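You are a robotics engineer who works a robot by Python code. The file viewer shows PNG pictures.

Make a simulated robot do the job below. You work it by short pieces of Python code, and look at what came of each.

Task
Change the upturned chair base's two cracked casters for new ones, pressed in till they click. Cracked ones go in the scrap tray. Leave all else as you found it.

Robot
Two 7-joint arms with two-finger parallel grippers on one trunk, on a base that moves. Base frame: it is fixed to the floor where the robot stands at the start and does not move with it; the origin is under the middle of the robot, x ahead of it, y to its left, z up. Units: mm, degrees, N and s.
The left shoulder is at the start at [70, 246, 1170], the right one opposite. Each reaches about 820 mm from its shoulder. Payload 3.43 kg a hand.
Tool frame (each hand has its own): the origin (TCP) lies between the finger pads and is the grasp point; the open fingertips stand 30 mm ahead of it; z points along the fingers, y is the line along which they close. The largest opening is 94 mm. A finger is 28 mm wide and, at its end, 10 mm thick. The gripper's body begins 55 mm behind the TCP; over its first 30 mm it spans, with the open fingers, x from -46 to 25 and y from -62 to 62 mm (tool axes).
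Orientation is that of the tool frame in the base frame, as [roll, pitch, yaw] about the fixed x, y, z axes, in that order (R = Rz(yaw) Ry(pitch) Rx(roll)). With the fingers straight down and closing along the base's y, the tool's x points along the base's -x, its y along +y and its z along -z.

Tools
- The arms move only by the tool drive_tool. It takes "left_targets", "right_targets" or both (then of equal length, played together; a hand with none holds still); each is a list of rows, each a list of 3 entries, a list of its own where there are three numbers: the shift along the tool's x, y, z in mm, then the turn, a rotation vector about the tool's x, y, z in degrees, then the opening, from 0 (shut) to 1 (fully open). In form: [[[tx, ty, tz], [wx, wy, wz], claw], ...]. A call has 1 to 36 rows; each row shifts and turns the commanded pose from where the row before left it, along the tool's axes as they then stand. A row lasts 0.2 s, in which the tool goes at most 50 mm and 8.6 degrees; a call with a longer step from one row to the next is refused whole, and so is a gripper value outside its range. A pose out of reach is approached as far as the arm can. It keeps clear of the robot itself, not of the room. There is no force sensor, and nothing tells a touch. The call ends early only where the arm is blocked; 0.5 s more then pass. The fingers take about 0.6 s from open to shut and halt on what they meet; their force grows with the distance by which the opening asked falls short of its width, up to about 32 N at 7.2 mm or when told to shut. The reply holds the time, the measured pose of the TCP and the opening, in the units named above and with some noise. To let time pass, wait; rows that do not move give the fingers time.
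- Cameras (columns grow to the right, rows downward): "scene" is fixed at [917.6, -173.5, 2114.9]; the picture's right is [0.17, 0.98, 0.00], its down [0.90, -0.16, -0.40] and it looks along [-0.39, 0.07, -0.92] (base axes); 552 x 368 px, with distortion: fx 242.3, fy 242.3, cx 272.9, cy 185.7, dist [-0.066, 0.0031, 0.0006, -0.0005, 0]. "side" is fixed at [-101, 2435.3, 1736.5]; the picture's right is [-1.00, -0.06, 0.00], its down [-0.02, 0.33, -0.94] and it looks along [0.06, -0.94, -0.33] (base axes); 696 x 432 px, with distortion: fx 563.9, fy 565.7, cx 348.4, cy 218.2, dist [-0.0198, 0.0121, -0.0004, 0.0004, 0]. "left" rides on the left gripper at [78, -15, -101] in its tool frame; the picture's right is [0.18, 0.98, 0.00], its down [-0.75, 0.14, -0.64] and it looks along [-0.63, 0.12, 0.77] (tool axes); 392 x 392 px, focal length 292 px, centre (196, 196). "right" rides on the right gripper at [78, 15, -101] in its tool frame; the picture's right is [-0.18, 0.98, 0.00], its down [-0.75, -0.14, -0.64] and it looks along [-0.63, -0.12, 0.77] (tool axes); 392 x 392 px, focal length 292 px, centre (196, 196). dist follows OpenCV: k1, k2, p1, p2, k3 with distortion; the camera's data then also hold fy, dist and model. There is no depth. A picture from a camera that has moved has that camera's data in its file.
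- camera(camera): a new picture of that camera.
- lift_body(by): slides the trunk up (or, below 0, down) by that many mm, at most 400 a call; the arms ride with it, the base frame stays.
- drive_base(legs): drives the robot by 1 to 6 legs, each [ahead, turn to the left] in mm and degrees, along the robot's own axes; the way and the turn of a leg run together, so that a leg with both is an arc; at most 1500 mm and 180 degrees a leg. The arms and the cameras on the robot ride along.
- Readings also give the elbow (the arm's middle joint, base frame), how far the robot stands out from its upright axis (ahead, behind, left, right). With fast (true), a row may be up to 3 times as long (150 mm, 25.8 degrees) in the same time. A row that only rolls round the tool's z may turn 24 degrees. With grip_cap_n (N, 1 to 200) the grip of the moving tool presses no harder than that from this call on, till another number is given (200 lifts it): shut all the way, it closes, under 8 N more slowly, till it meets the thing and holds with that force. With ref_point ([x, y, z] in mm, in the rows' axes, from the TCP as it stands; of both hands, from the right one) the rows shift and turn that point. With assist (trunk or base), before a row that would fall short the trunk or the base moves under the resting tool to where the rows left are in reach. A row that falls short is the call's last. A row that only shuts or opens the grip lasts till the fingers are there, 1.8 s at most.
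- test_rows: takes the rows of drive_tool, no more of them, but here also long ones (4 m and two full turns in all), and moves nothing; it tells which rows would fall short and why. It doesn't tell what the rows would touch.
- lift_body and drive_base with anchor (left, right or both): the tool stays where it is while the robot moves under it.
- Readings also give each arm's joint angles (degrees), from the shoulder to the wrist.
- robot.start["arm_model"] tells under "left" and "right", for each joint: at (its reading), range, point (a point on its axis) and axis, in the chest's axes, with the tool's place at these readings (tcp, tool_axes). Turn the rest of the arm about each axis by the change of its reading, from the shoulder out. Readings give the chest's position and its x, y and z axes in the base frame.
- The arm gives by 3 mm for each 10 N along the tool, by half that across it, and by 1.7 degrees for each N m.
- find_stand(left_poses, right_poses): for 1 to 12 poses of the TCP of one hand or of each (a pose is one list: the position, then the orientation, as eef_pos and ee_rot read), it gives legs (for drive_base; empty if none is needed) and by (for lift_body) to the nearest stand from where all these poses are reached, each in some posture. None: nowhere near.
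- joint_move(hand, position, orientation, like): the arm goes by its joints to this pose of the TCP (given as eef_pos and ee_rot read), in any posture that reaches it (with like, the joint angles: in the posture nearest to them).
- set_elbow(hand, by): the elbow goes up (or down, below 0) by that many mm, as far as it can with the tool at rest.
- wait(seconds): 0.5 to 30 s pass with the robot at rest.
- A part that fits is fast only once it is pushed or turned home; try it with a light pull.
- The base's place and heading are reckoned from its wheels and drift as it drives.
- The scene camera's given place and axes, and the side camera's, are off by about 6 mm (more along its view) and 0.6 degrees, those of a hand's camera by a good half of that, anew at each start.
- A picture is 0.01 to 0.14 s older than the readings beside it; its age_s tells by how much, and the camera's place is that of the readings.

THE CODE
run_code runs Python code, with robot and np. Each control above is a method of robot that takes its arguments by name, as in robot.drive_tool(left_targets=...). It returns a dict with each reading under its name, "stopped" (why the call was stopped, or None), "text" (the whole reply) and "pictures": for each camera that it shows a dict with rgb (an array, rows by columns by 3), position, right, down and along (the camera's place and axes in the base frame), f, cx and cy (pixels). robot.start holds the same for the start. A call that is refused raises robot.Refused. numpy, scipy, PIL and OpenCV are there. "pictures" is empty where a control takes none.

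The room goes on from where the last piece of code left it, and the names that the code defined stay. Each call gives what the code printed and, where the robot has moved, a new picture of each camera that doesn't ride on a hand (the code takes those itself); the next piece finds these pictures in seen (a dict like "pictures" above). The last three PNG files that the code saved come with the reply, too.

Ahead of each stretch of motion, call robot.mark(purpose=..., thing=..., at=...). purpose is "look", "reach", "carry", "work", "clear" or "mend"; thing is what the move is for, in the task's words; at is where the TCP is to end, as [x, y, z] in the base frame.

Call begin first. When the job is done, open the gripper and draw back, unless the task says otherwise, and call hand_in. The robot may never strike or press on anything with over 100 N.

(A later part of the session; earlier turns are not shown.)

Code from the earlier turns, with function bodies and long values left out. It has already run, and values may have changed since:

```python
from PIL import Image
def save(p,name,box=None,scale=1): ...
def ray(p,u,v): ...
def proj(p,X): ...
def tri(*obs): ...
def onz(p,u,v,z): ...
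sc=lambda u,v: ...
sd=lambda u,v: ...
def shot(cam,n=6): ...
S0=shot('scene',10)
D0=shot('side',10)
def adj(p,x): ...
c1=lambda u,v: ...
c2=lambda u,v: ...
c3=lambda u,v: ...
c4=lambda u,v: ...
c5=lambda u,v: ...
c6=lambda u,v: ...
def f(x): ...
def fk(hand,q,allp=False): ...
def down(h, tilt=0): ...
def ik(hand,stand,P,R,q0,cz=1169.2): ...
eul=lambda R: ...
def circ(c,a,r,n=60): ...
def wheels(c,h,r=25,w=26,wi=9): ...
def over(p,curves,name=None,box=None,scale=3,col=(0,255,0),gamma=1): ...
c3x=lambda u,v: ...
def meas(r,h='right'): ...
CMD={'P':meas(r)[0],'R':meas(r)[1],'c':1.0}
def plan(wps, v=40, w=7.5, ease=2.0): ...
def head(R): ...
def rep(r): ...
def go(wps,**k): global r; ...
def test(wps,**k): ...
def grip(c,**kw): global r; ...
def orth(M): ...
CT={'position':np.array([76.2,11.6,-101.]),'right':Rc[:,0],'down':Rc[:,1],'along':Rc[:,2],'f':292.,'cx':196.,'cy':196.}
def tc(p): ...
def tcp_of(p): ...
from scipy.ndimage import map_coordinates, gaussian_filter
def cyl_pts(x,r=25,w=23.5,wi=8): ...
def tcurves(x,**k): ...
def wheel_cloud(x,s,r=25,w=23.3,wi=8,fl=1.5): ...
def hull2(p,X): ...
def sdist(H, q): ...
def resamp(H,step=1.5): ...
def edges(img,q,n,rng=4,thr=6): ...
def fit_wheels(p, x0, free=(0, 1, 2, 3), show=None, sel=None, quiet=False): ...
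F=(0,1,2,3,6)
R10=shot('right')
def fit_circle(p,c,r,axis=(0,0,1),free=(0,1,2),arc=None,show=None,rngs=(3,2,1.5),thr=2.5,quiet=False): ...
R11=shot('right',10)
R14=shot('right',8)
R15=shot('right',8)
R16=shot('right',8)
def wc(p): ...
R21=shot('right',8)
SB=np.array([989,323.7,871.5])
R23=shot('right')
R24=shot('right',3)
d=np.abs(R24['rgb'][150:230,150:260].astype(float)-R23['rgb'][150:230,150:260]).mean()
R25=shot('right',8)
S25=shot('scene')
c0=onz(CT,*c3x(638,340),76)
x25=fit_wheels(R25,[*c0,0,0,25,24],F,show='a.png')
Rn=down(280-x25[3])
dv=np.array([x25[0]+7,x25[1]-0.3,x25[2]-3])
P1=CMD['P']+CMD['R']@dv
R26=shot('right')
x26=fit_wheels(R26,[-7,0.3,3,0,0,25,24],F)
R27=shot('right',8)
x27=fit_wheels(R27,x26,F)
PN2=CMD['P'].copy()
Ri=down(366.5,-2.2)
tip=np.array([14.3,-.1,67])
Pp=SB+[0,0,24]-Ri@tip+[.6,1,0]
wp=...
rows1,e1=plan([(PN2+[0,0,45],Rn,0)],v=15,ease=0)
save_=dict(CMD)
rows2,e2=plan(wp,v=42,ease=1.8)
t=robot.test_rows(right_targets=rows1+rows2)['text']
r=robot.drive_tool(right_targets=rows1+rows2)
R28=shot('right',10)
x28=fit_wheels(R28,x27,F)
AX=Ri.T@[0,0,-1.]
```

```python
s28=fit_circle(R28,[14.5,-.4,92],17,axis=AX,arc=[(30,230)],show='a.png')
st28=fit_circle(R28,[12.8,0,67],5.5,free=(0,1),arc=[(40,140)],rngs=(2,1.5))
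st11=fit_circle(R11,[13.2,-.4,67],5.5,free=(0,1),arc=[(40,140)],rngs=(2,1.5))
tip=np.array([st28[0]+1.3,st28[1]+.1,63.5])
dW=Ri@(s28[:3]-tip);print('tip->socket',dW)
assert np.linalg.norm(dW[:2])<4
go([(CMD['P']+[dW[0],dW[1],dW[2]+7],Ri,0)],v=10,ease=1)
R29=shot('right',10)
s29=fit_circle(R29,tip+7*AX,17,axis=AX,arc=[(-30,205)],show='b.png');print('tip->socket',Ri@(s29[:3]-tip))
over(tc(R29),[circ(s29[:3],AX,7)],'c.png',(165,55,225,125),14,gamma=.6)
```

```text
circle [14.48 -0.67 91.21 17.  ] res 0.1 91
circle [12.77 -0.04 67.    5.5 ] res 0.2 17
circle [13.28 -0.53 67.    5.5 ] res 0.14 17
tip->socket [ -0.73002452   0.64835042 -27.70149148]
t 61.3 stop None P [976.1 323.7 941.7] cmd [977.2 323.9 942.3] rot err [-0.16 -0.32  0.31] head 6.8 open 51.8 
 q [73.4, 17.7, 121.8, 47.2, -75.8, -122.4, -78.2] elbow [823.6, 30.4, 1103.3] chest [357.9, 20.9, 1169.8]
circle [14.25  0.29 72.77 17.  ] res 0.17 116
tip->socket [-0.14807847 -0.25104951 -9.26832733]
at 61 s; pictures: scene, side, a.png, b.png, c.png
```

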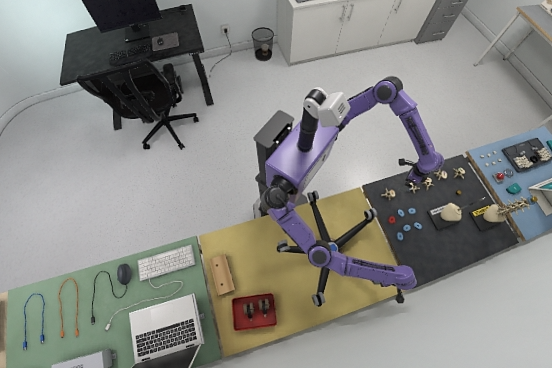

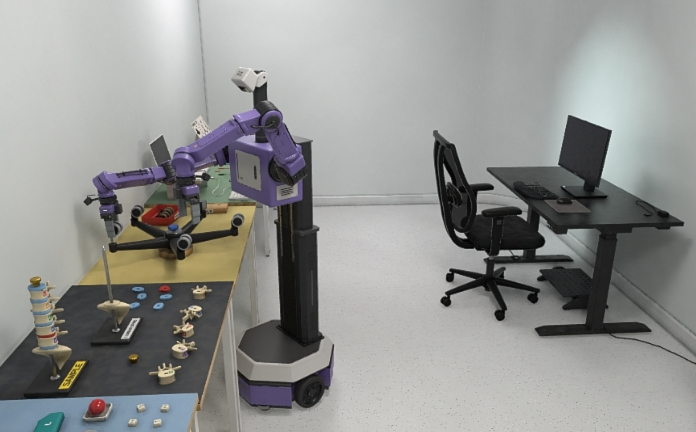

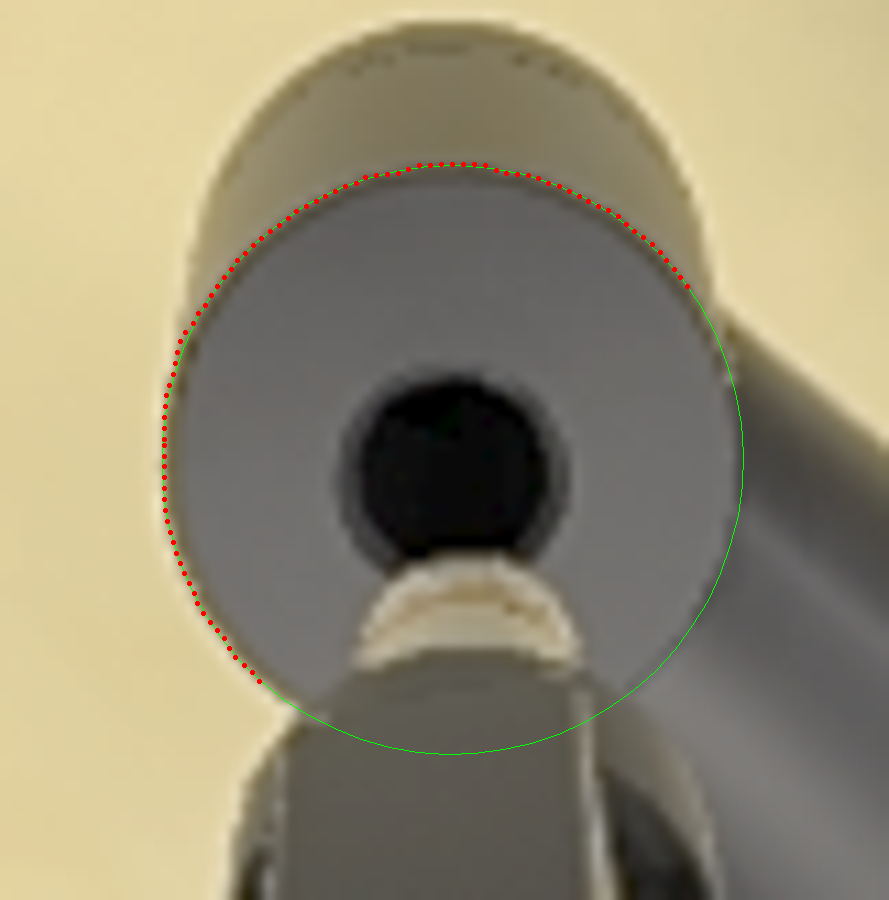

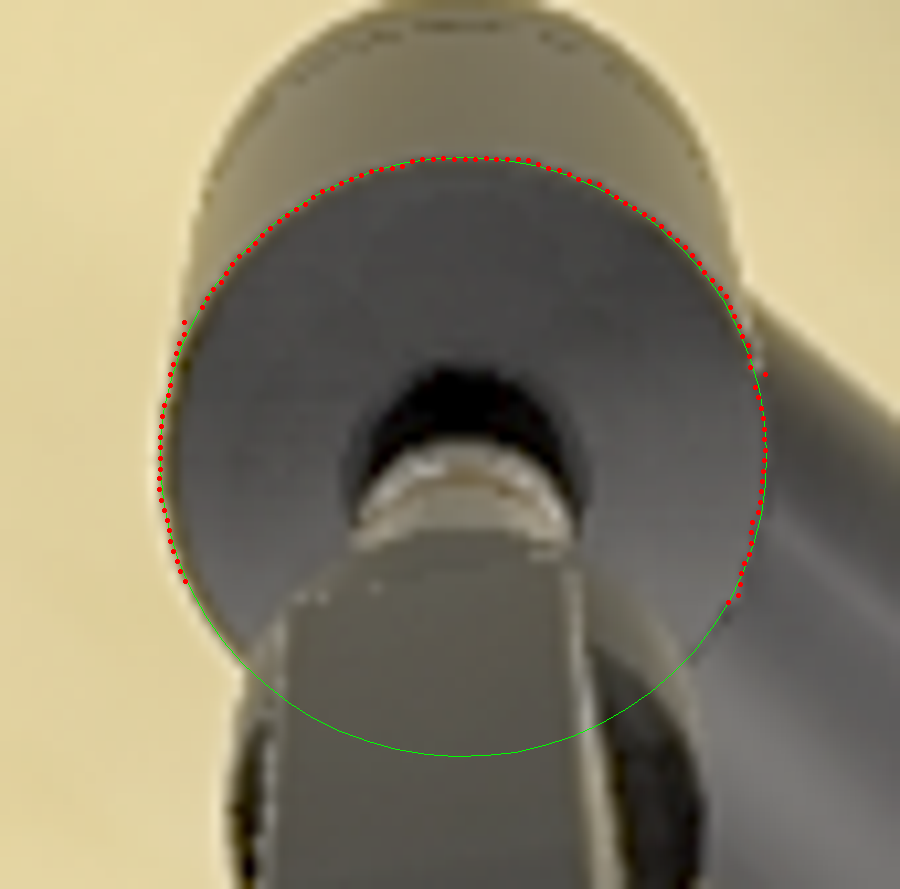

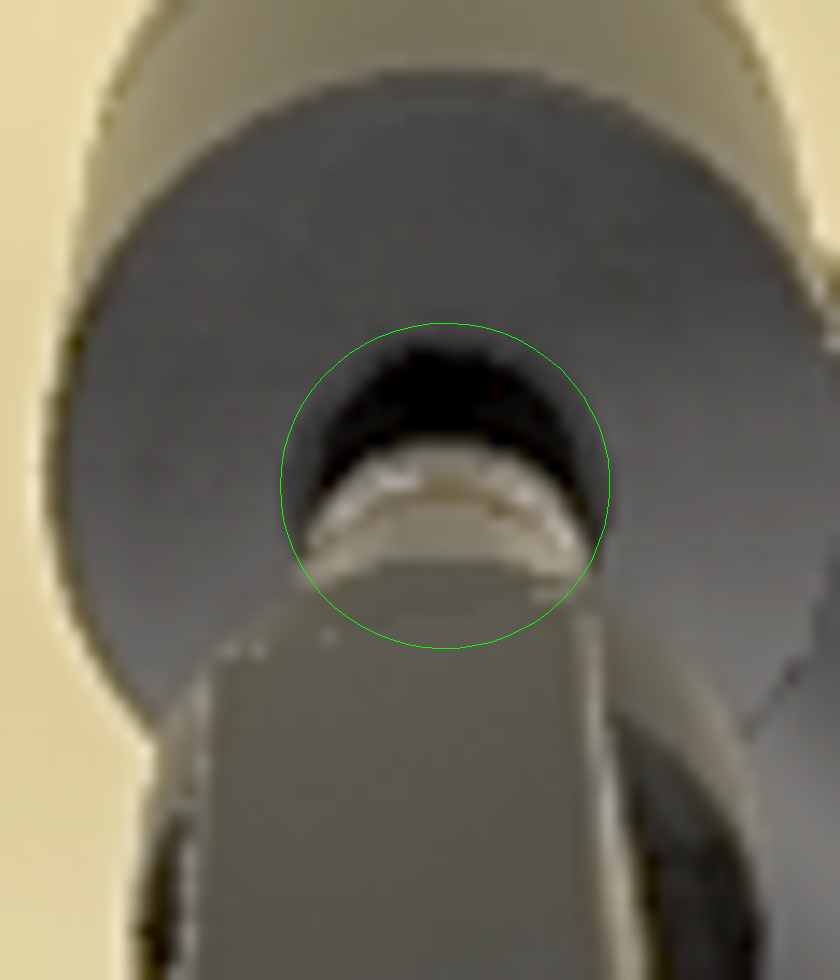

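```python
P29=CMD['P'].copy()
robot.mark(purpose='work',thing='press the second new caster into its socket',at=(CMD['P']+[0,0,-30]).tolist())
go([(CMD['P']+[0,-.1,-18],Ri,0)],v=4.5,ease=0)
R30=shot('right',8)
x30=fit_wheels(R30,x28,F)
s30=fit_circle(R30,s29[:3]-18*AX,17,axis=AX,arc=[(30,195),(-15,5)],rngs=(5,3,2),show='a.png')
if s30[2]<57.5 and abs(x30[2]-x28[2])<1.5:
    go([(P29+[0,-.1,-43],Ri,0)],v=4,ease=1)
    R31=shot('right',8);x31=fit_wheels(R31,x28,F)
    s31=fit_circle(R31,[13,0,42],17,axis=AX,arc=[(30,195),(-15,5)],rngs=(5,3,2));print(s31[:3]-x31[:3])
    im=Image.new('RGB',(2100,900))
    for i,p in enumerate((R21,R15,R31)):im.paste(over(tc(p),[],None,(160,50,230,140),10,gamma=.55),(700*i,0))
    im.save('b.png')
```

```text
t 62.8 stop None P [976.6 323.  924. ] cmd [977.2 323.8 924.3] rot err [-0.4  -0.05  0.22] head 6.7 open 51.8 
 q [72.4, 17.4, 120.7, 46.1, -77.2, -119.6, -80.2] elbow [822.7, 31.7, 1095.1] chest [358.2, 21.0, 1169.7]
fit [-8.15  0.07  3.73  0.1   0.   25.   24.41] med res 0.2 228
circle [14.72  0.53 54.03 17.  ] res 0.1 99
t 64.4 stop None P [977.8 322.2 911.1] cmd [977.2 323.8 899.3] rot err [ 0.19  0.12 -0.01] head 6.5 open 51.8 
 q [71.9, 16.8, 119.6, 43.8, -78.5, -116.0, -83.2] elbow [818.6, 32.9, 1096.8] chest [356.9, 20.3, 1170.4]
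fit [-8.51  0.01  4.03  0.01  0.   25.   24.54] med res 0.21 230
circle [13.64  0.23 40.27 17.  ] res 0.1 104
[22.14436359  0.22375637 36.24048326]
at 64 s; pictures: scene, side, a.png
```

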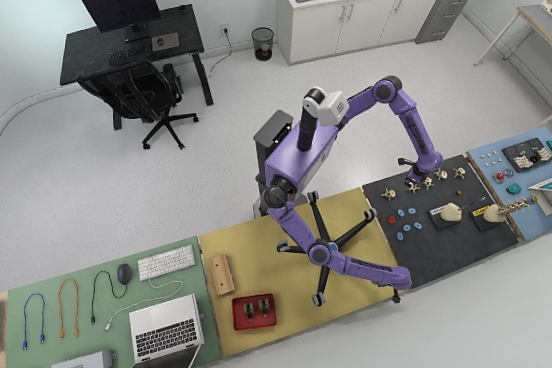

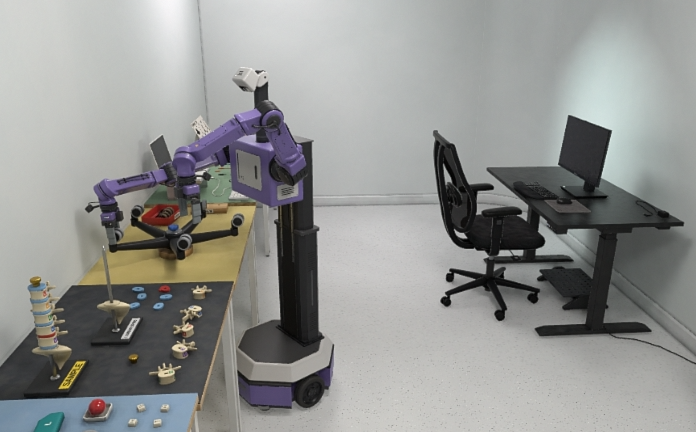

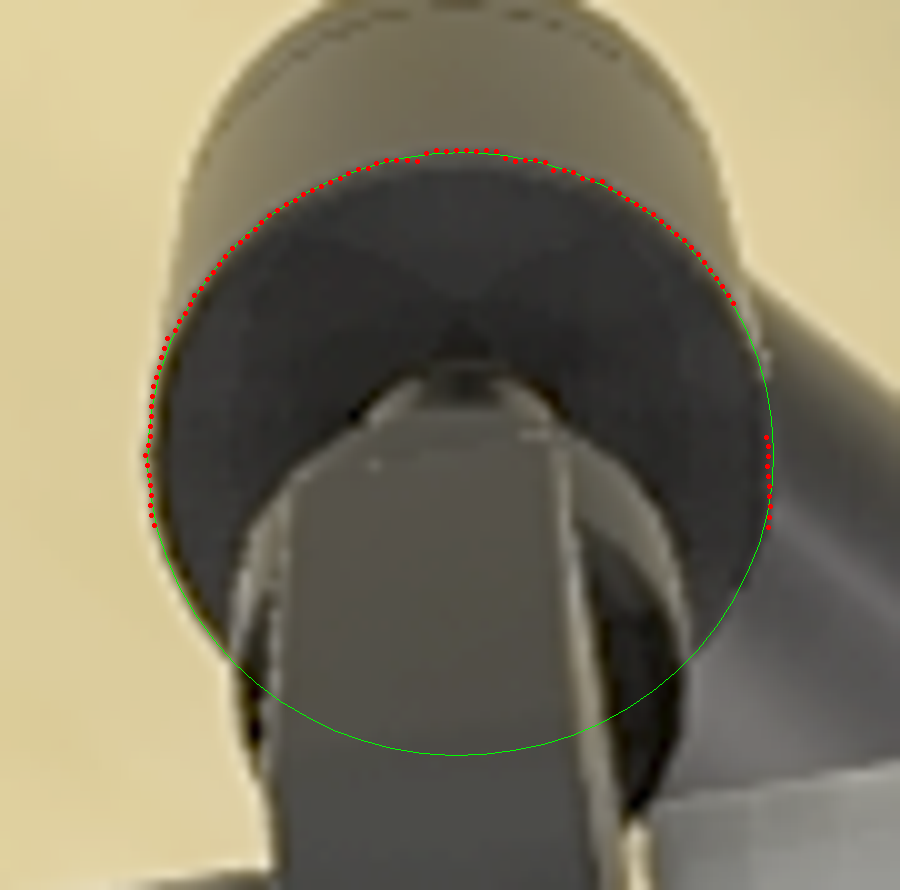

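```python
im=Image.new('RGB',(1120,1280))
for i,p in enumerate((R21,R14,R15,R31)):im.paste(over(tc(p),[],None,(160,50,230,130),8,gamma=.55),(560*(i%2),640*(i//2)))
im.save('b.png')
def rows_(p):
    g=p['rgb'].astype(float).mean(2)[:,194:199].mean(1);t=np.arange(52,104,.05);v=map_coordinates(g,[t],order=3);d=np.gradient(v,.05)
    a=t[np.argmin(np.where(t<68,d,0))];b=t[np.argmin(np.where((t>72)&(t<88),d,0))];c=t[np.argmax(np.where(t>89,d,0))];return np.round([a,b,c,c-a,c-b],2)
for n,p in(('oldB',R21),('A 33N',R14),('A 45N',R15),('A pull',R16),('B 40N',R31)):print(n,rows_(p))
```

```text
oldB [59.7  78.55 93.3  33.6  14.75]
A 33N [57.5  77.55 93.35 35.85 15.8 ]
A 45N [60.65 80.65 95.35 34.7  14.7 ]
A pull [62.  81.5 96.4 34.4 14.9]
B 40N [59.05 80.65 95.4  36.35 14.75]
at 64 s; pictures: b.png
```

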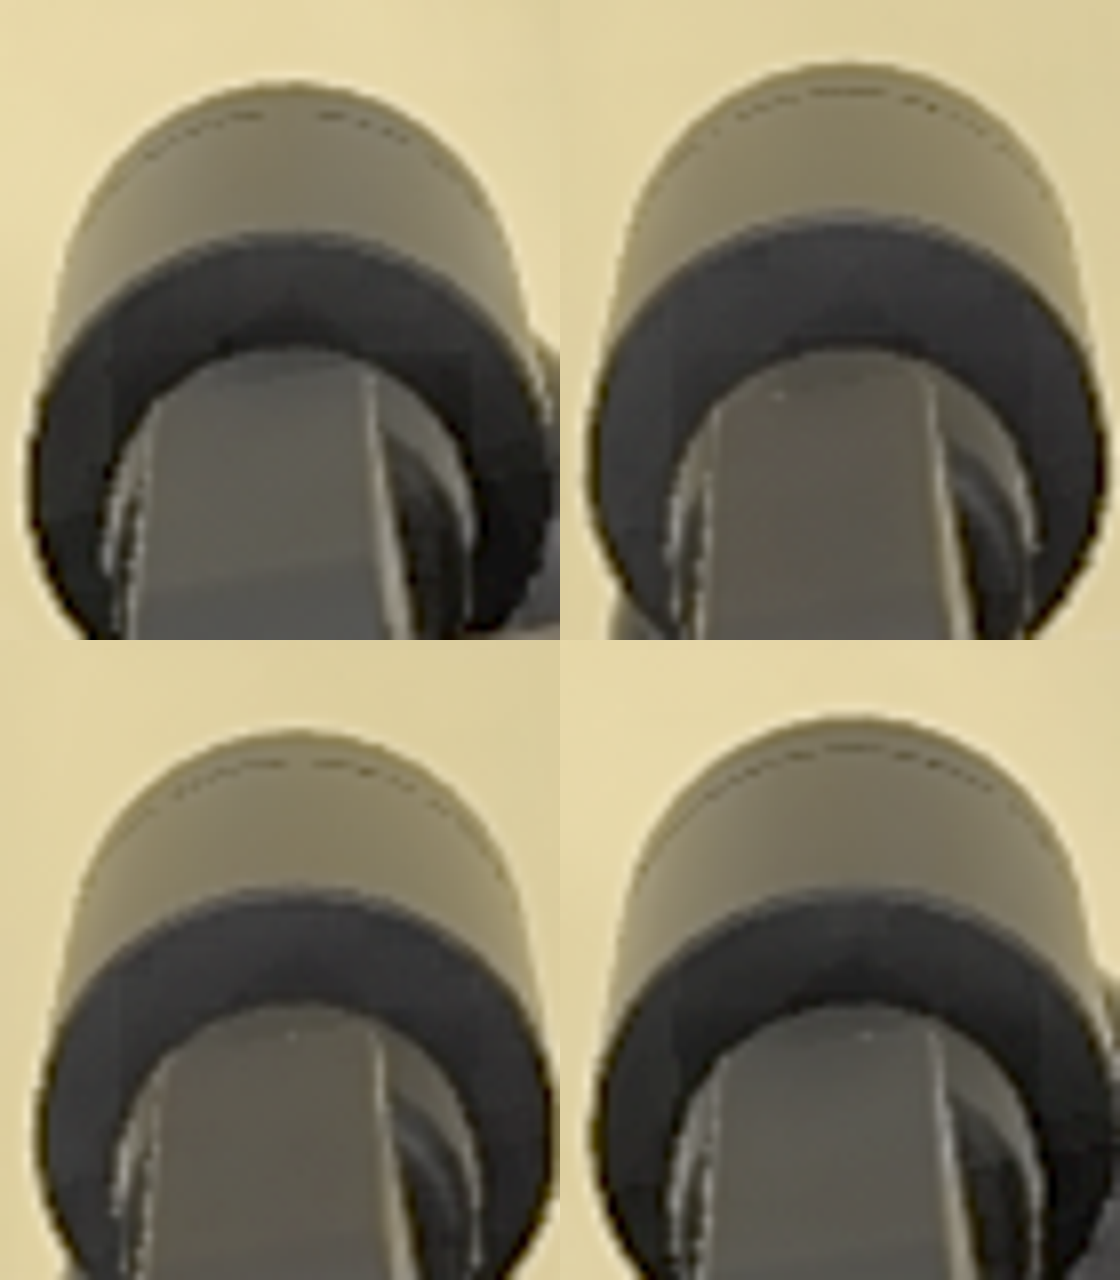

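```python
robot.mark(purpose='work',thing='light pull to check the second new caster',at=[977.5,322.5,912])
go([(np.array([CMD['P'][0],CMD['P'][1],915.3]),Ri,0)],v=5,ease=1)
R32=shot('right',8);x32=fit_wheels(R32,x31,F)
s32=fit_circle(R32,s31[:3],17,axis=AX,arc=[(30,195),(-15,5)],rngs=(5,3,2));print(rows_(R32),tcp_of(R31)[0],tcp_of(R32)[0])
im=Image.new('RGB',(1120,640))
for i,p in enumerate((R31,R32)):im.paste(over(tc(p),[],None,(160,50,230,130),8,gamma=.55),(560*i,0))
im.save('a.png')
```

```text
t 65.5 stop None P [977.8 322.2 911.2] cmd [977.2 323.8 915.3] rot err [ 0.09  0.11 -0.1 ] head 6.4 open 51.8 
 q [72.0, 17.8, 118.9, 45.6, -77.5, -116.4, -82.0] elbow [821.7, 30.3, 1094.9] chest [359.4, 22.4, 1170.2]
fit [-8.52  0.02  4.03 -0.01  0.   25.   24.53] med res 0.21 228
circle [13.61  0.24 40.34 17.  ] res 0.1 104
[59.05 80.55 95.4  36.35 14.85] [977.06969566 323.89860864 911.8046762 ] [977.14978873 323.93012423 911.90253548]
at 65 s; pictures: scene, side, a.png
```

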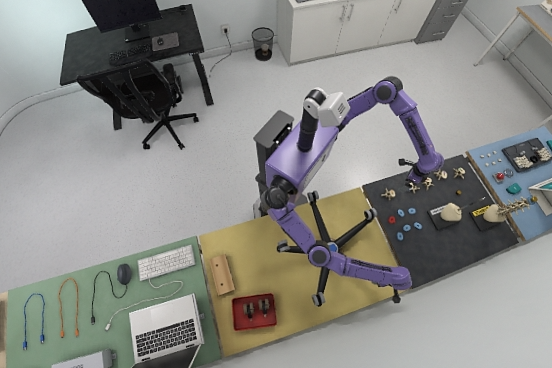

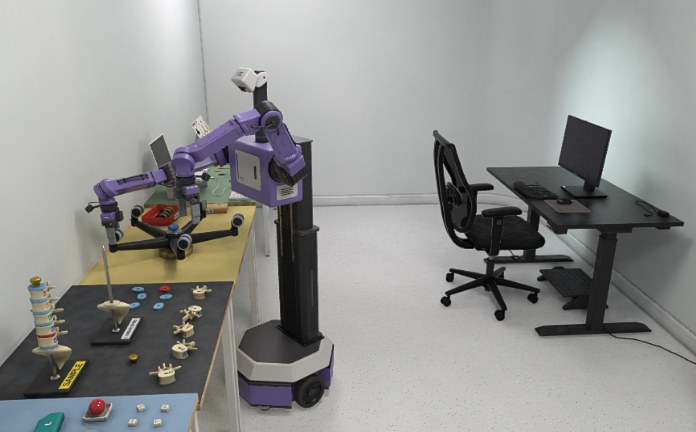

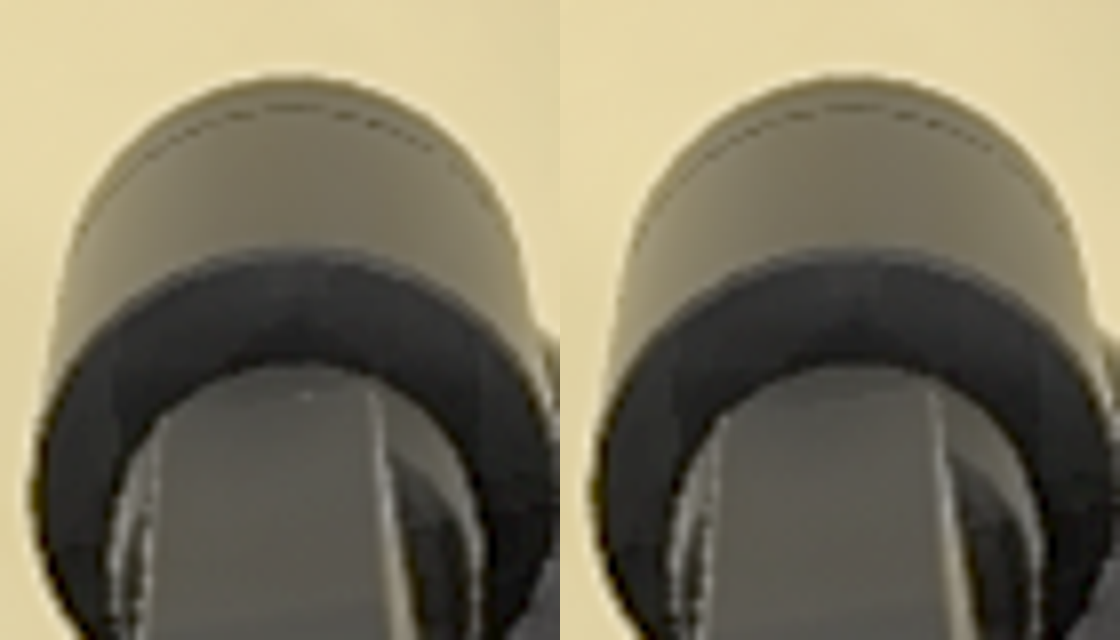

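```python
robot.mark(purpose='clear',thing='fitted second new caster',at=[905,265,1060])
grip(0.8)
wp=[(CMD['P']+[0,0,45],Ri,0.85),([960,310,1010],down(366),0.95),([905,265,1060],down(362),1.0)]
test(wp);go(wp,v=38,ease=1.6)
S40=shot('scene',8);D40=shot('side',8);R40=shot('right')
im=Image.new('RGB',(1100,1350));im.paste(over(S40,[],None,(190,170,410,350),5),(0,0));im.paste(over(S0,[],None,(190,170,410,350),2.5),(0,900));
im.paste(Image.fromarray(np.clip(np.abs(S40['rgb'].astype(int)-S0['rgb'])*3,0,255).astype(np.uint8)),(550,930));im.save('a.png')
im=Image.new('RGB',(1000,1100));im.paste(over(D40,[],None,(80,180,280,290),5),(0,0));im.paste(over(D0,[],None,(80,180,280,290),5),(0,550));im.save('b.png')
over(tc(R40),[],'c.png',scale=2,gamma=.7)
```

```text
t 66.0 stop None P [977.2 324.2 918.1] cmd [977.2 323.8 915.3] rot err [ 0.19  0.12 -0.11] head 6.4 open 74.7 
 q [72.5, 17.5, 119.0, 45.0, -77.2, -116.8, -82.0] elbow [821.7, 31.7, 1093.9] chest [357.6, 22.3, 1171.1]
7 every row is in reach
t 68.0 stop None P [ 903.7  265.2 1059.5] cmd [ 905.  265. 1060.] rot err [-0.09 -0.2  -0.  ] head 2.0 open 93.7 
 q [85.1, 37.4, 110.2, 84.1, -45.2, -135.8, -43.0] elbow [860.7, -55.2, 1157.0] chest [358.7, 22.0, 1168.5]
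at 68 s; pictures: scene, side, a.png, b.png, c.png
```

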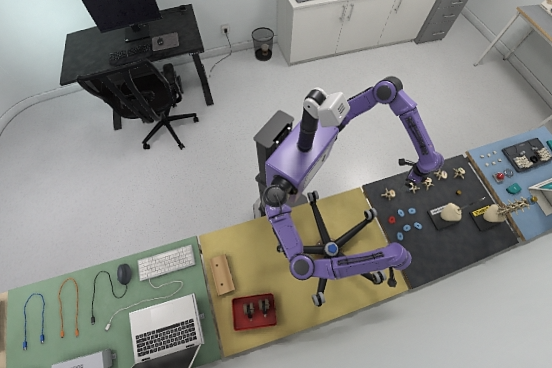

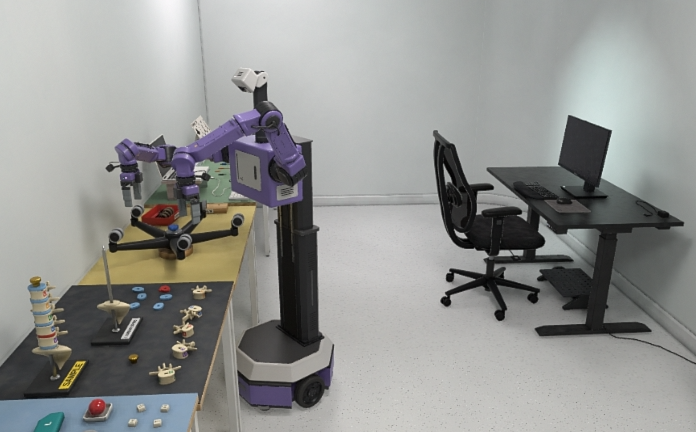

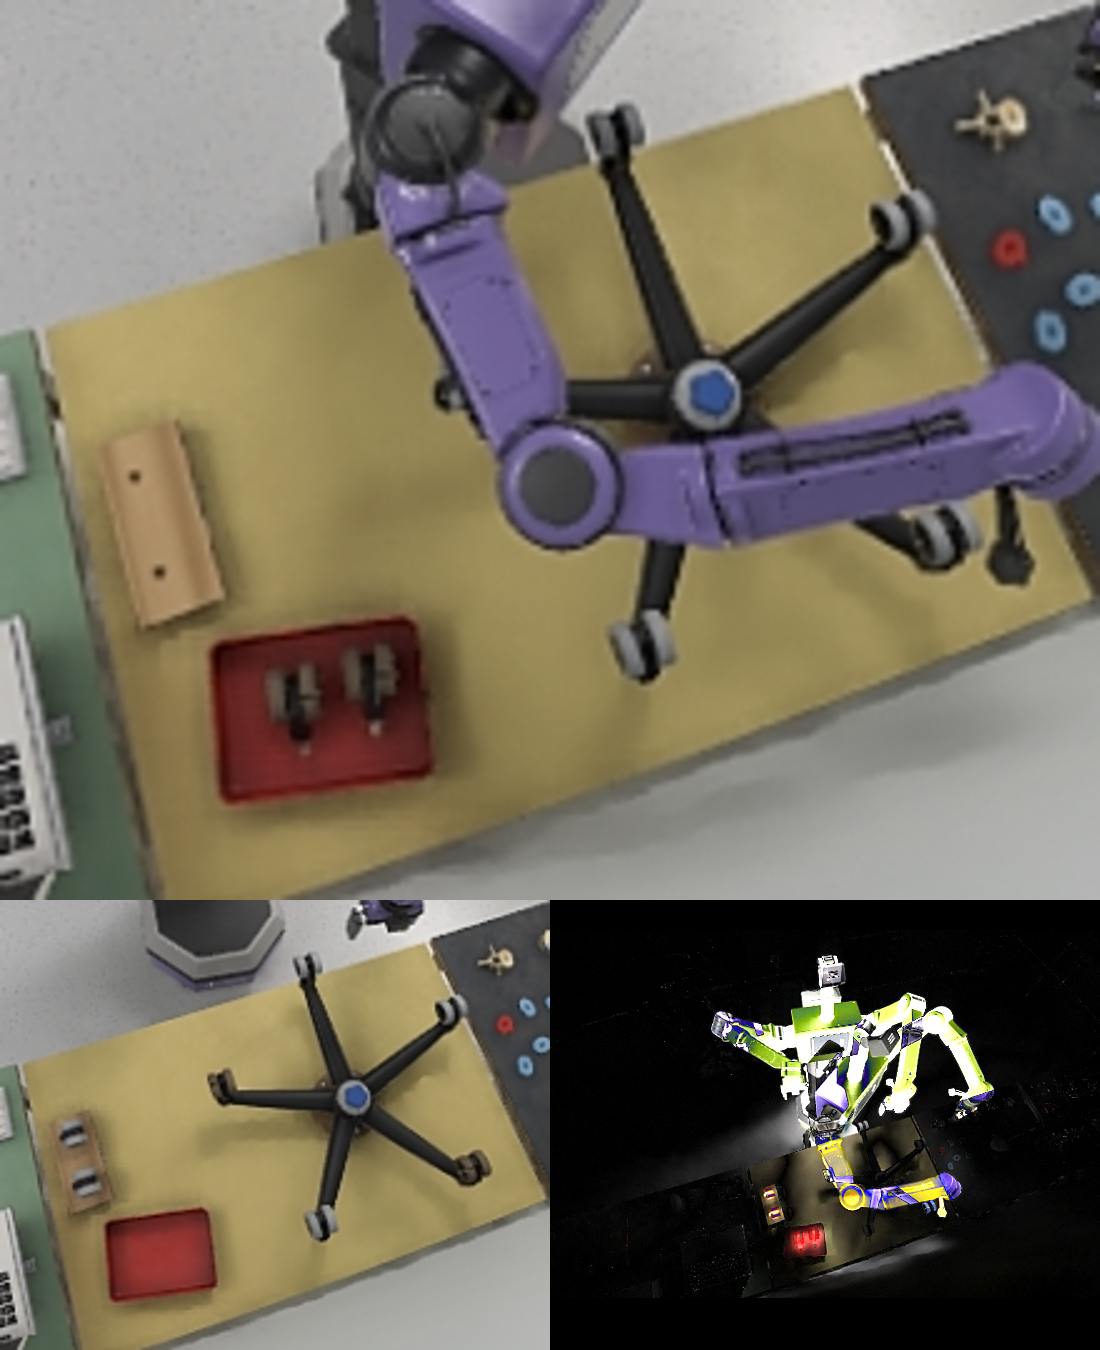

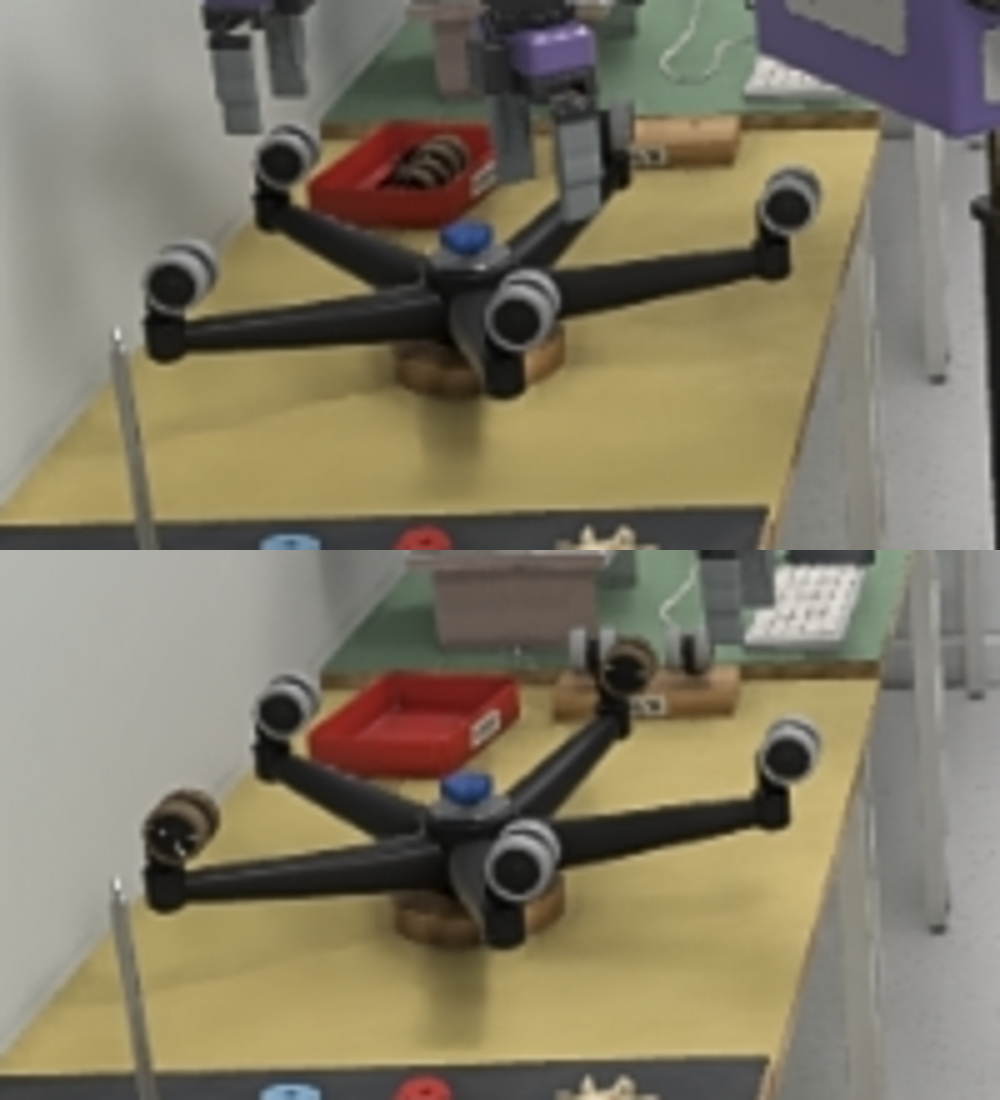

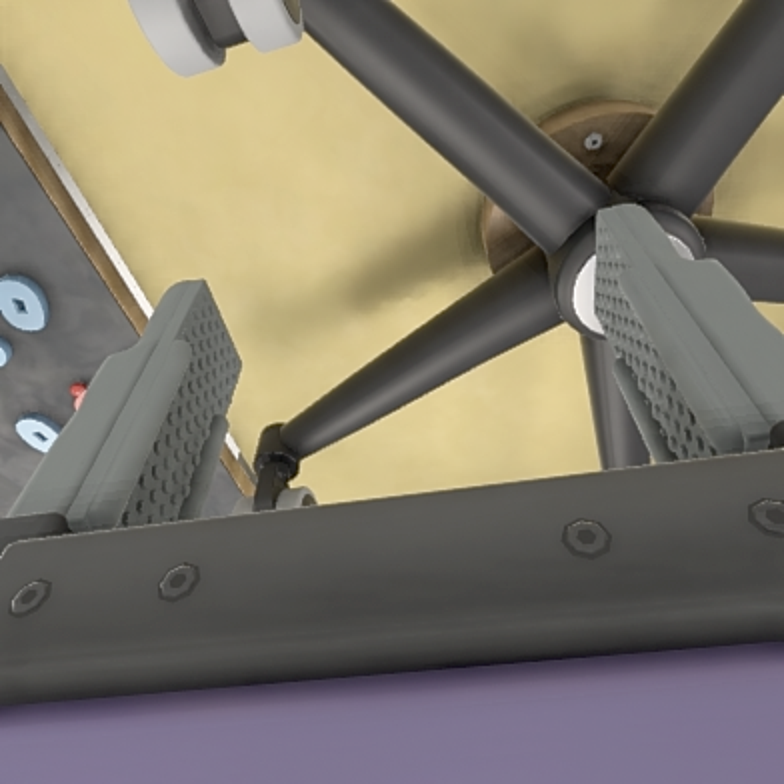

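Request:
hand_in()

```text
Handed in.
```

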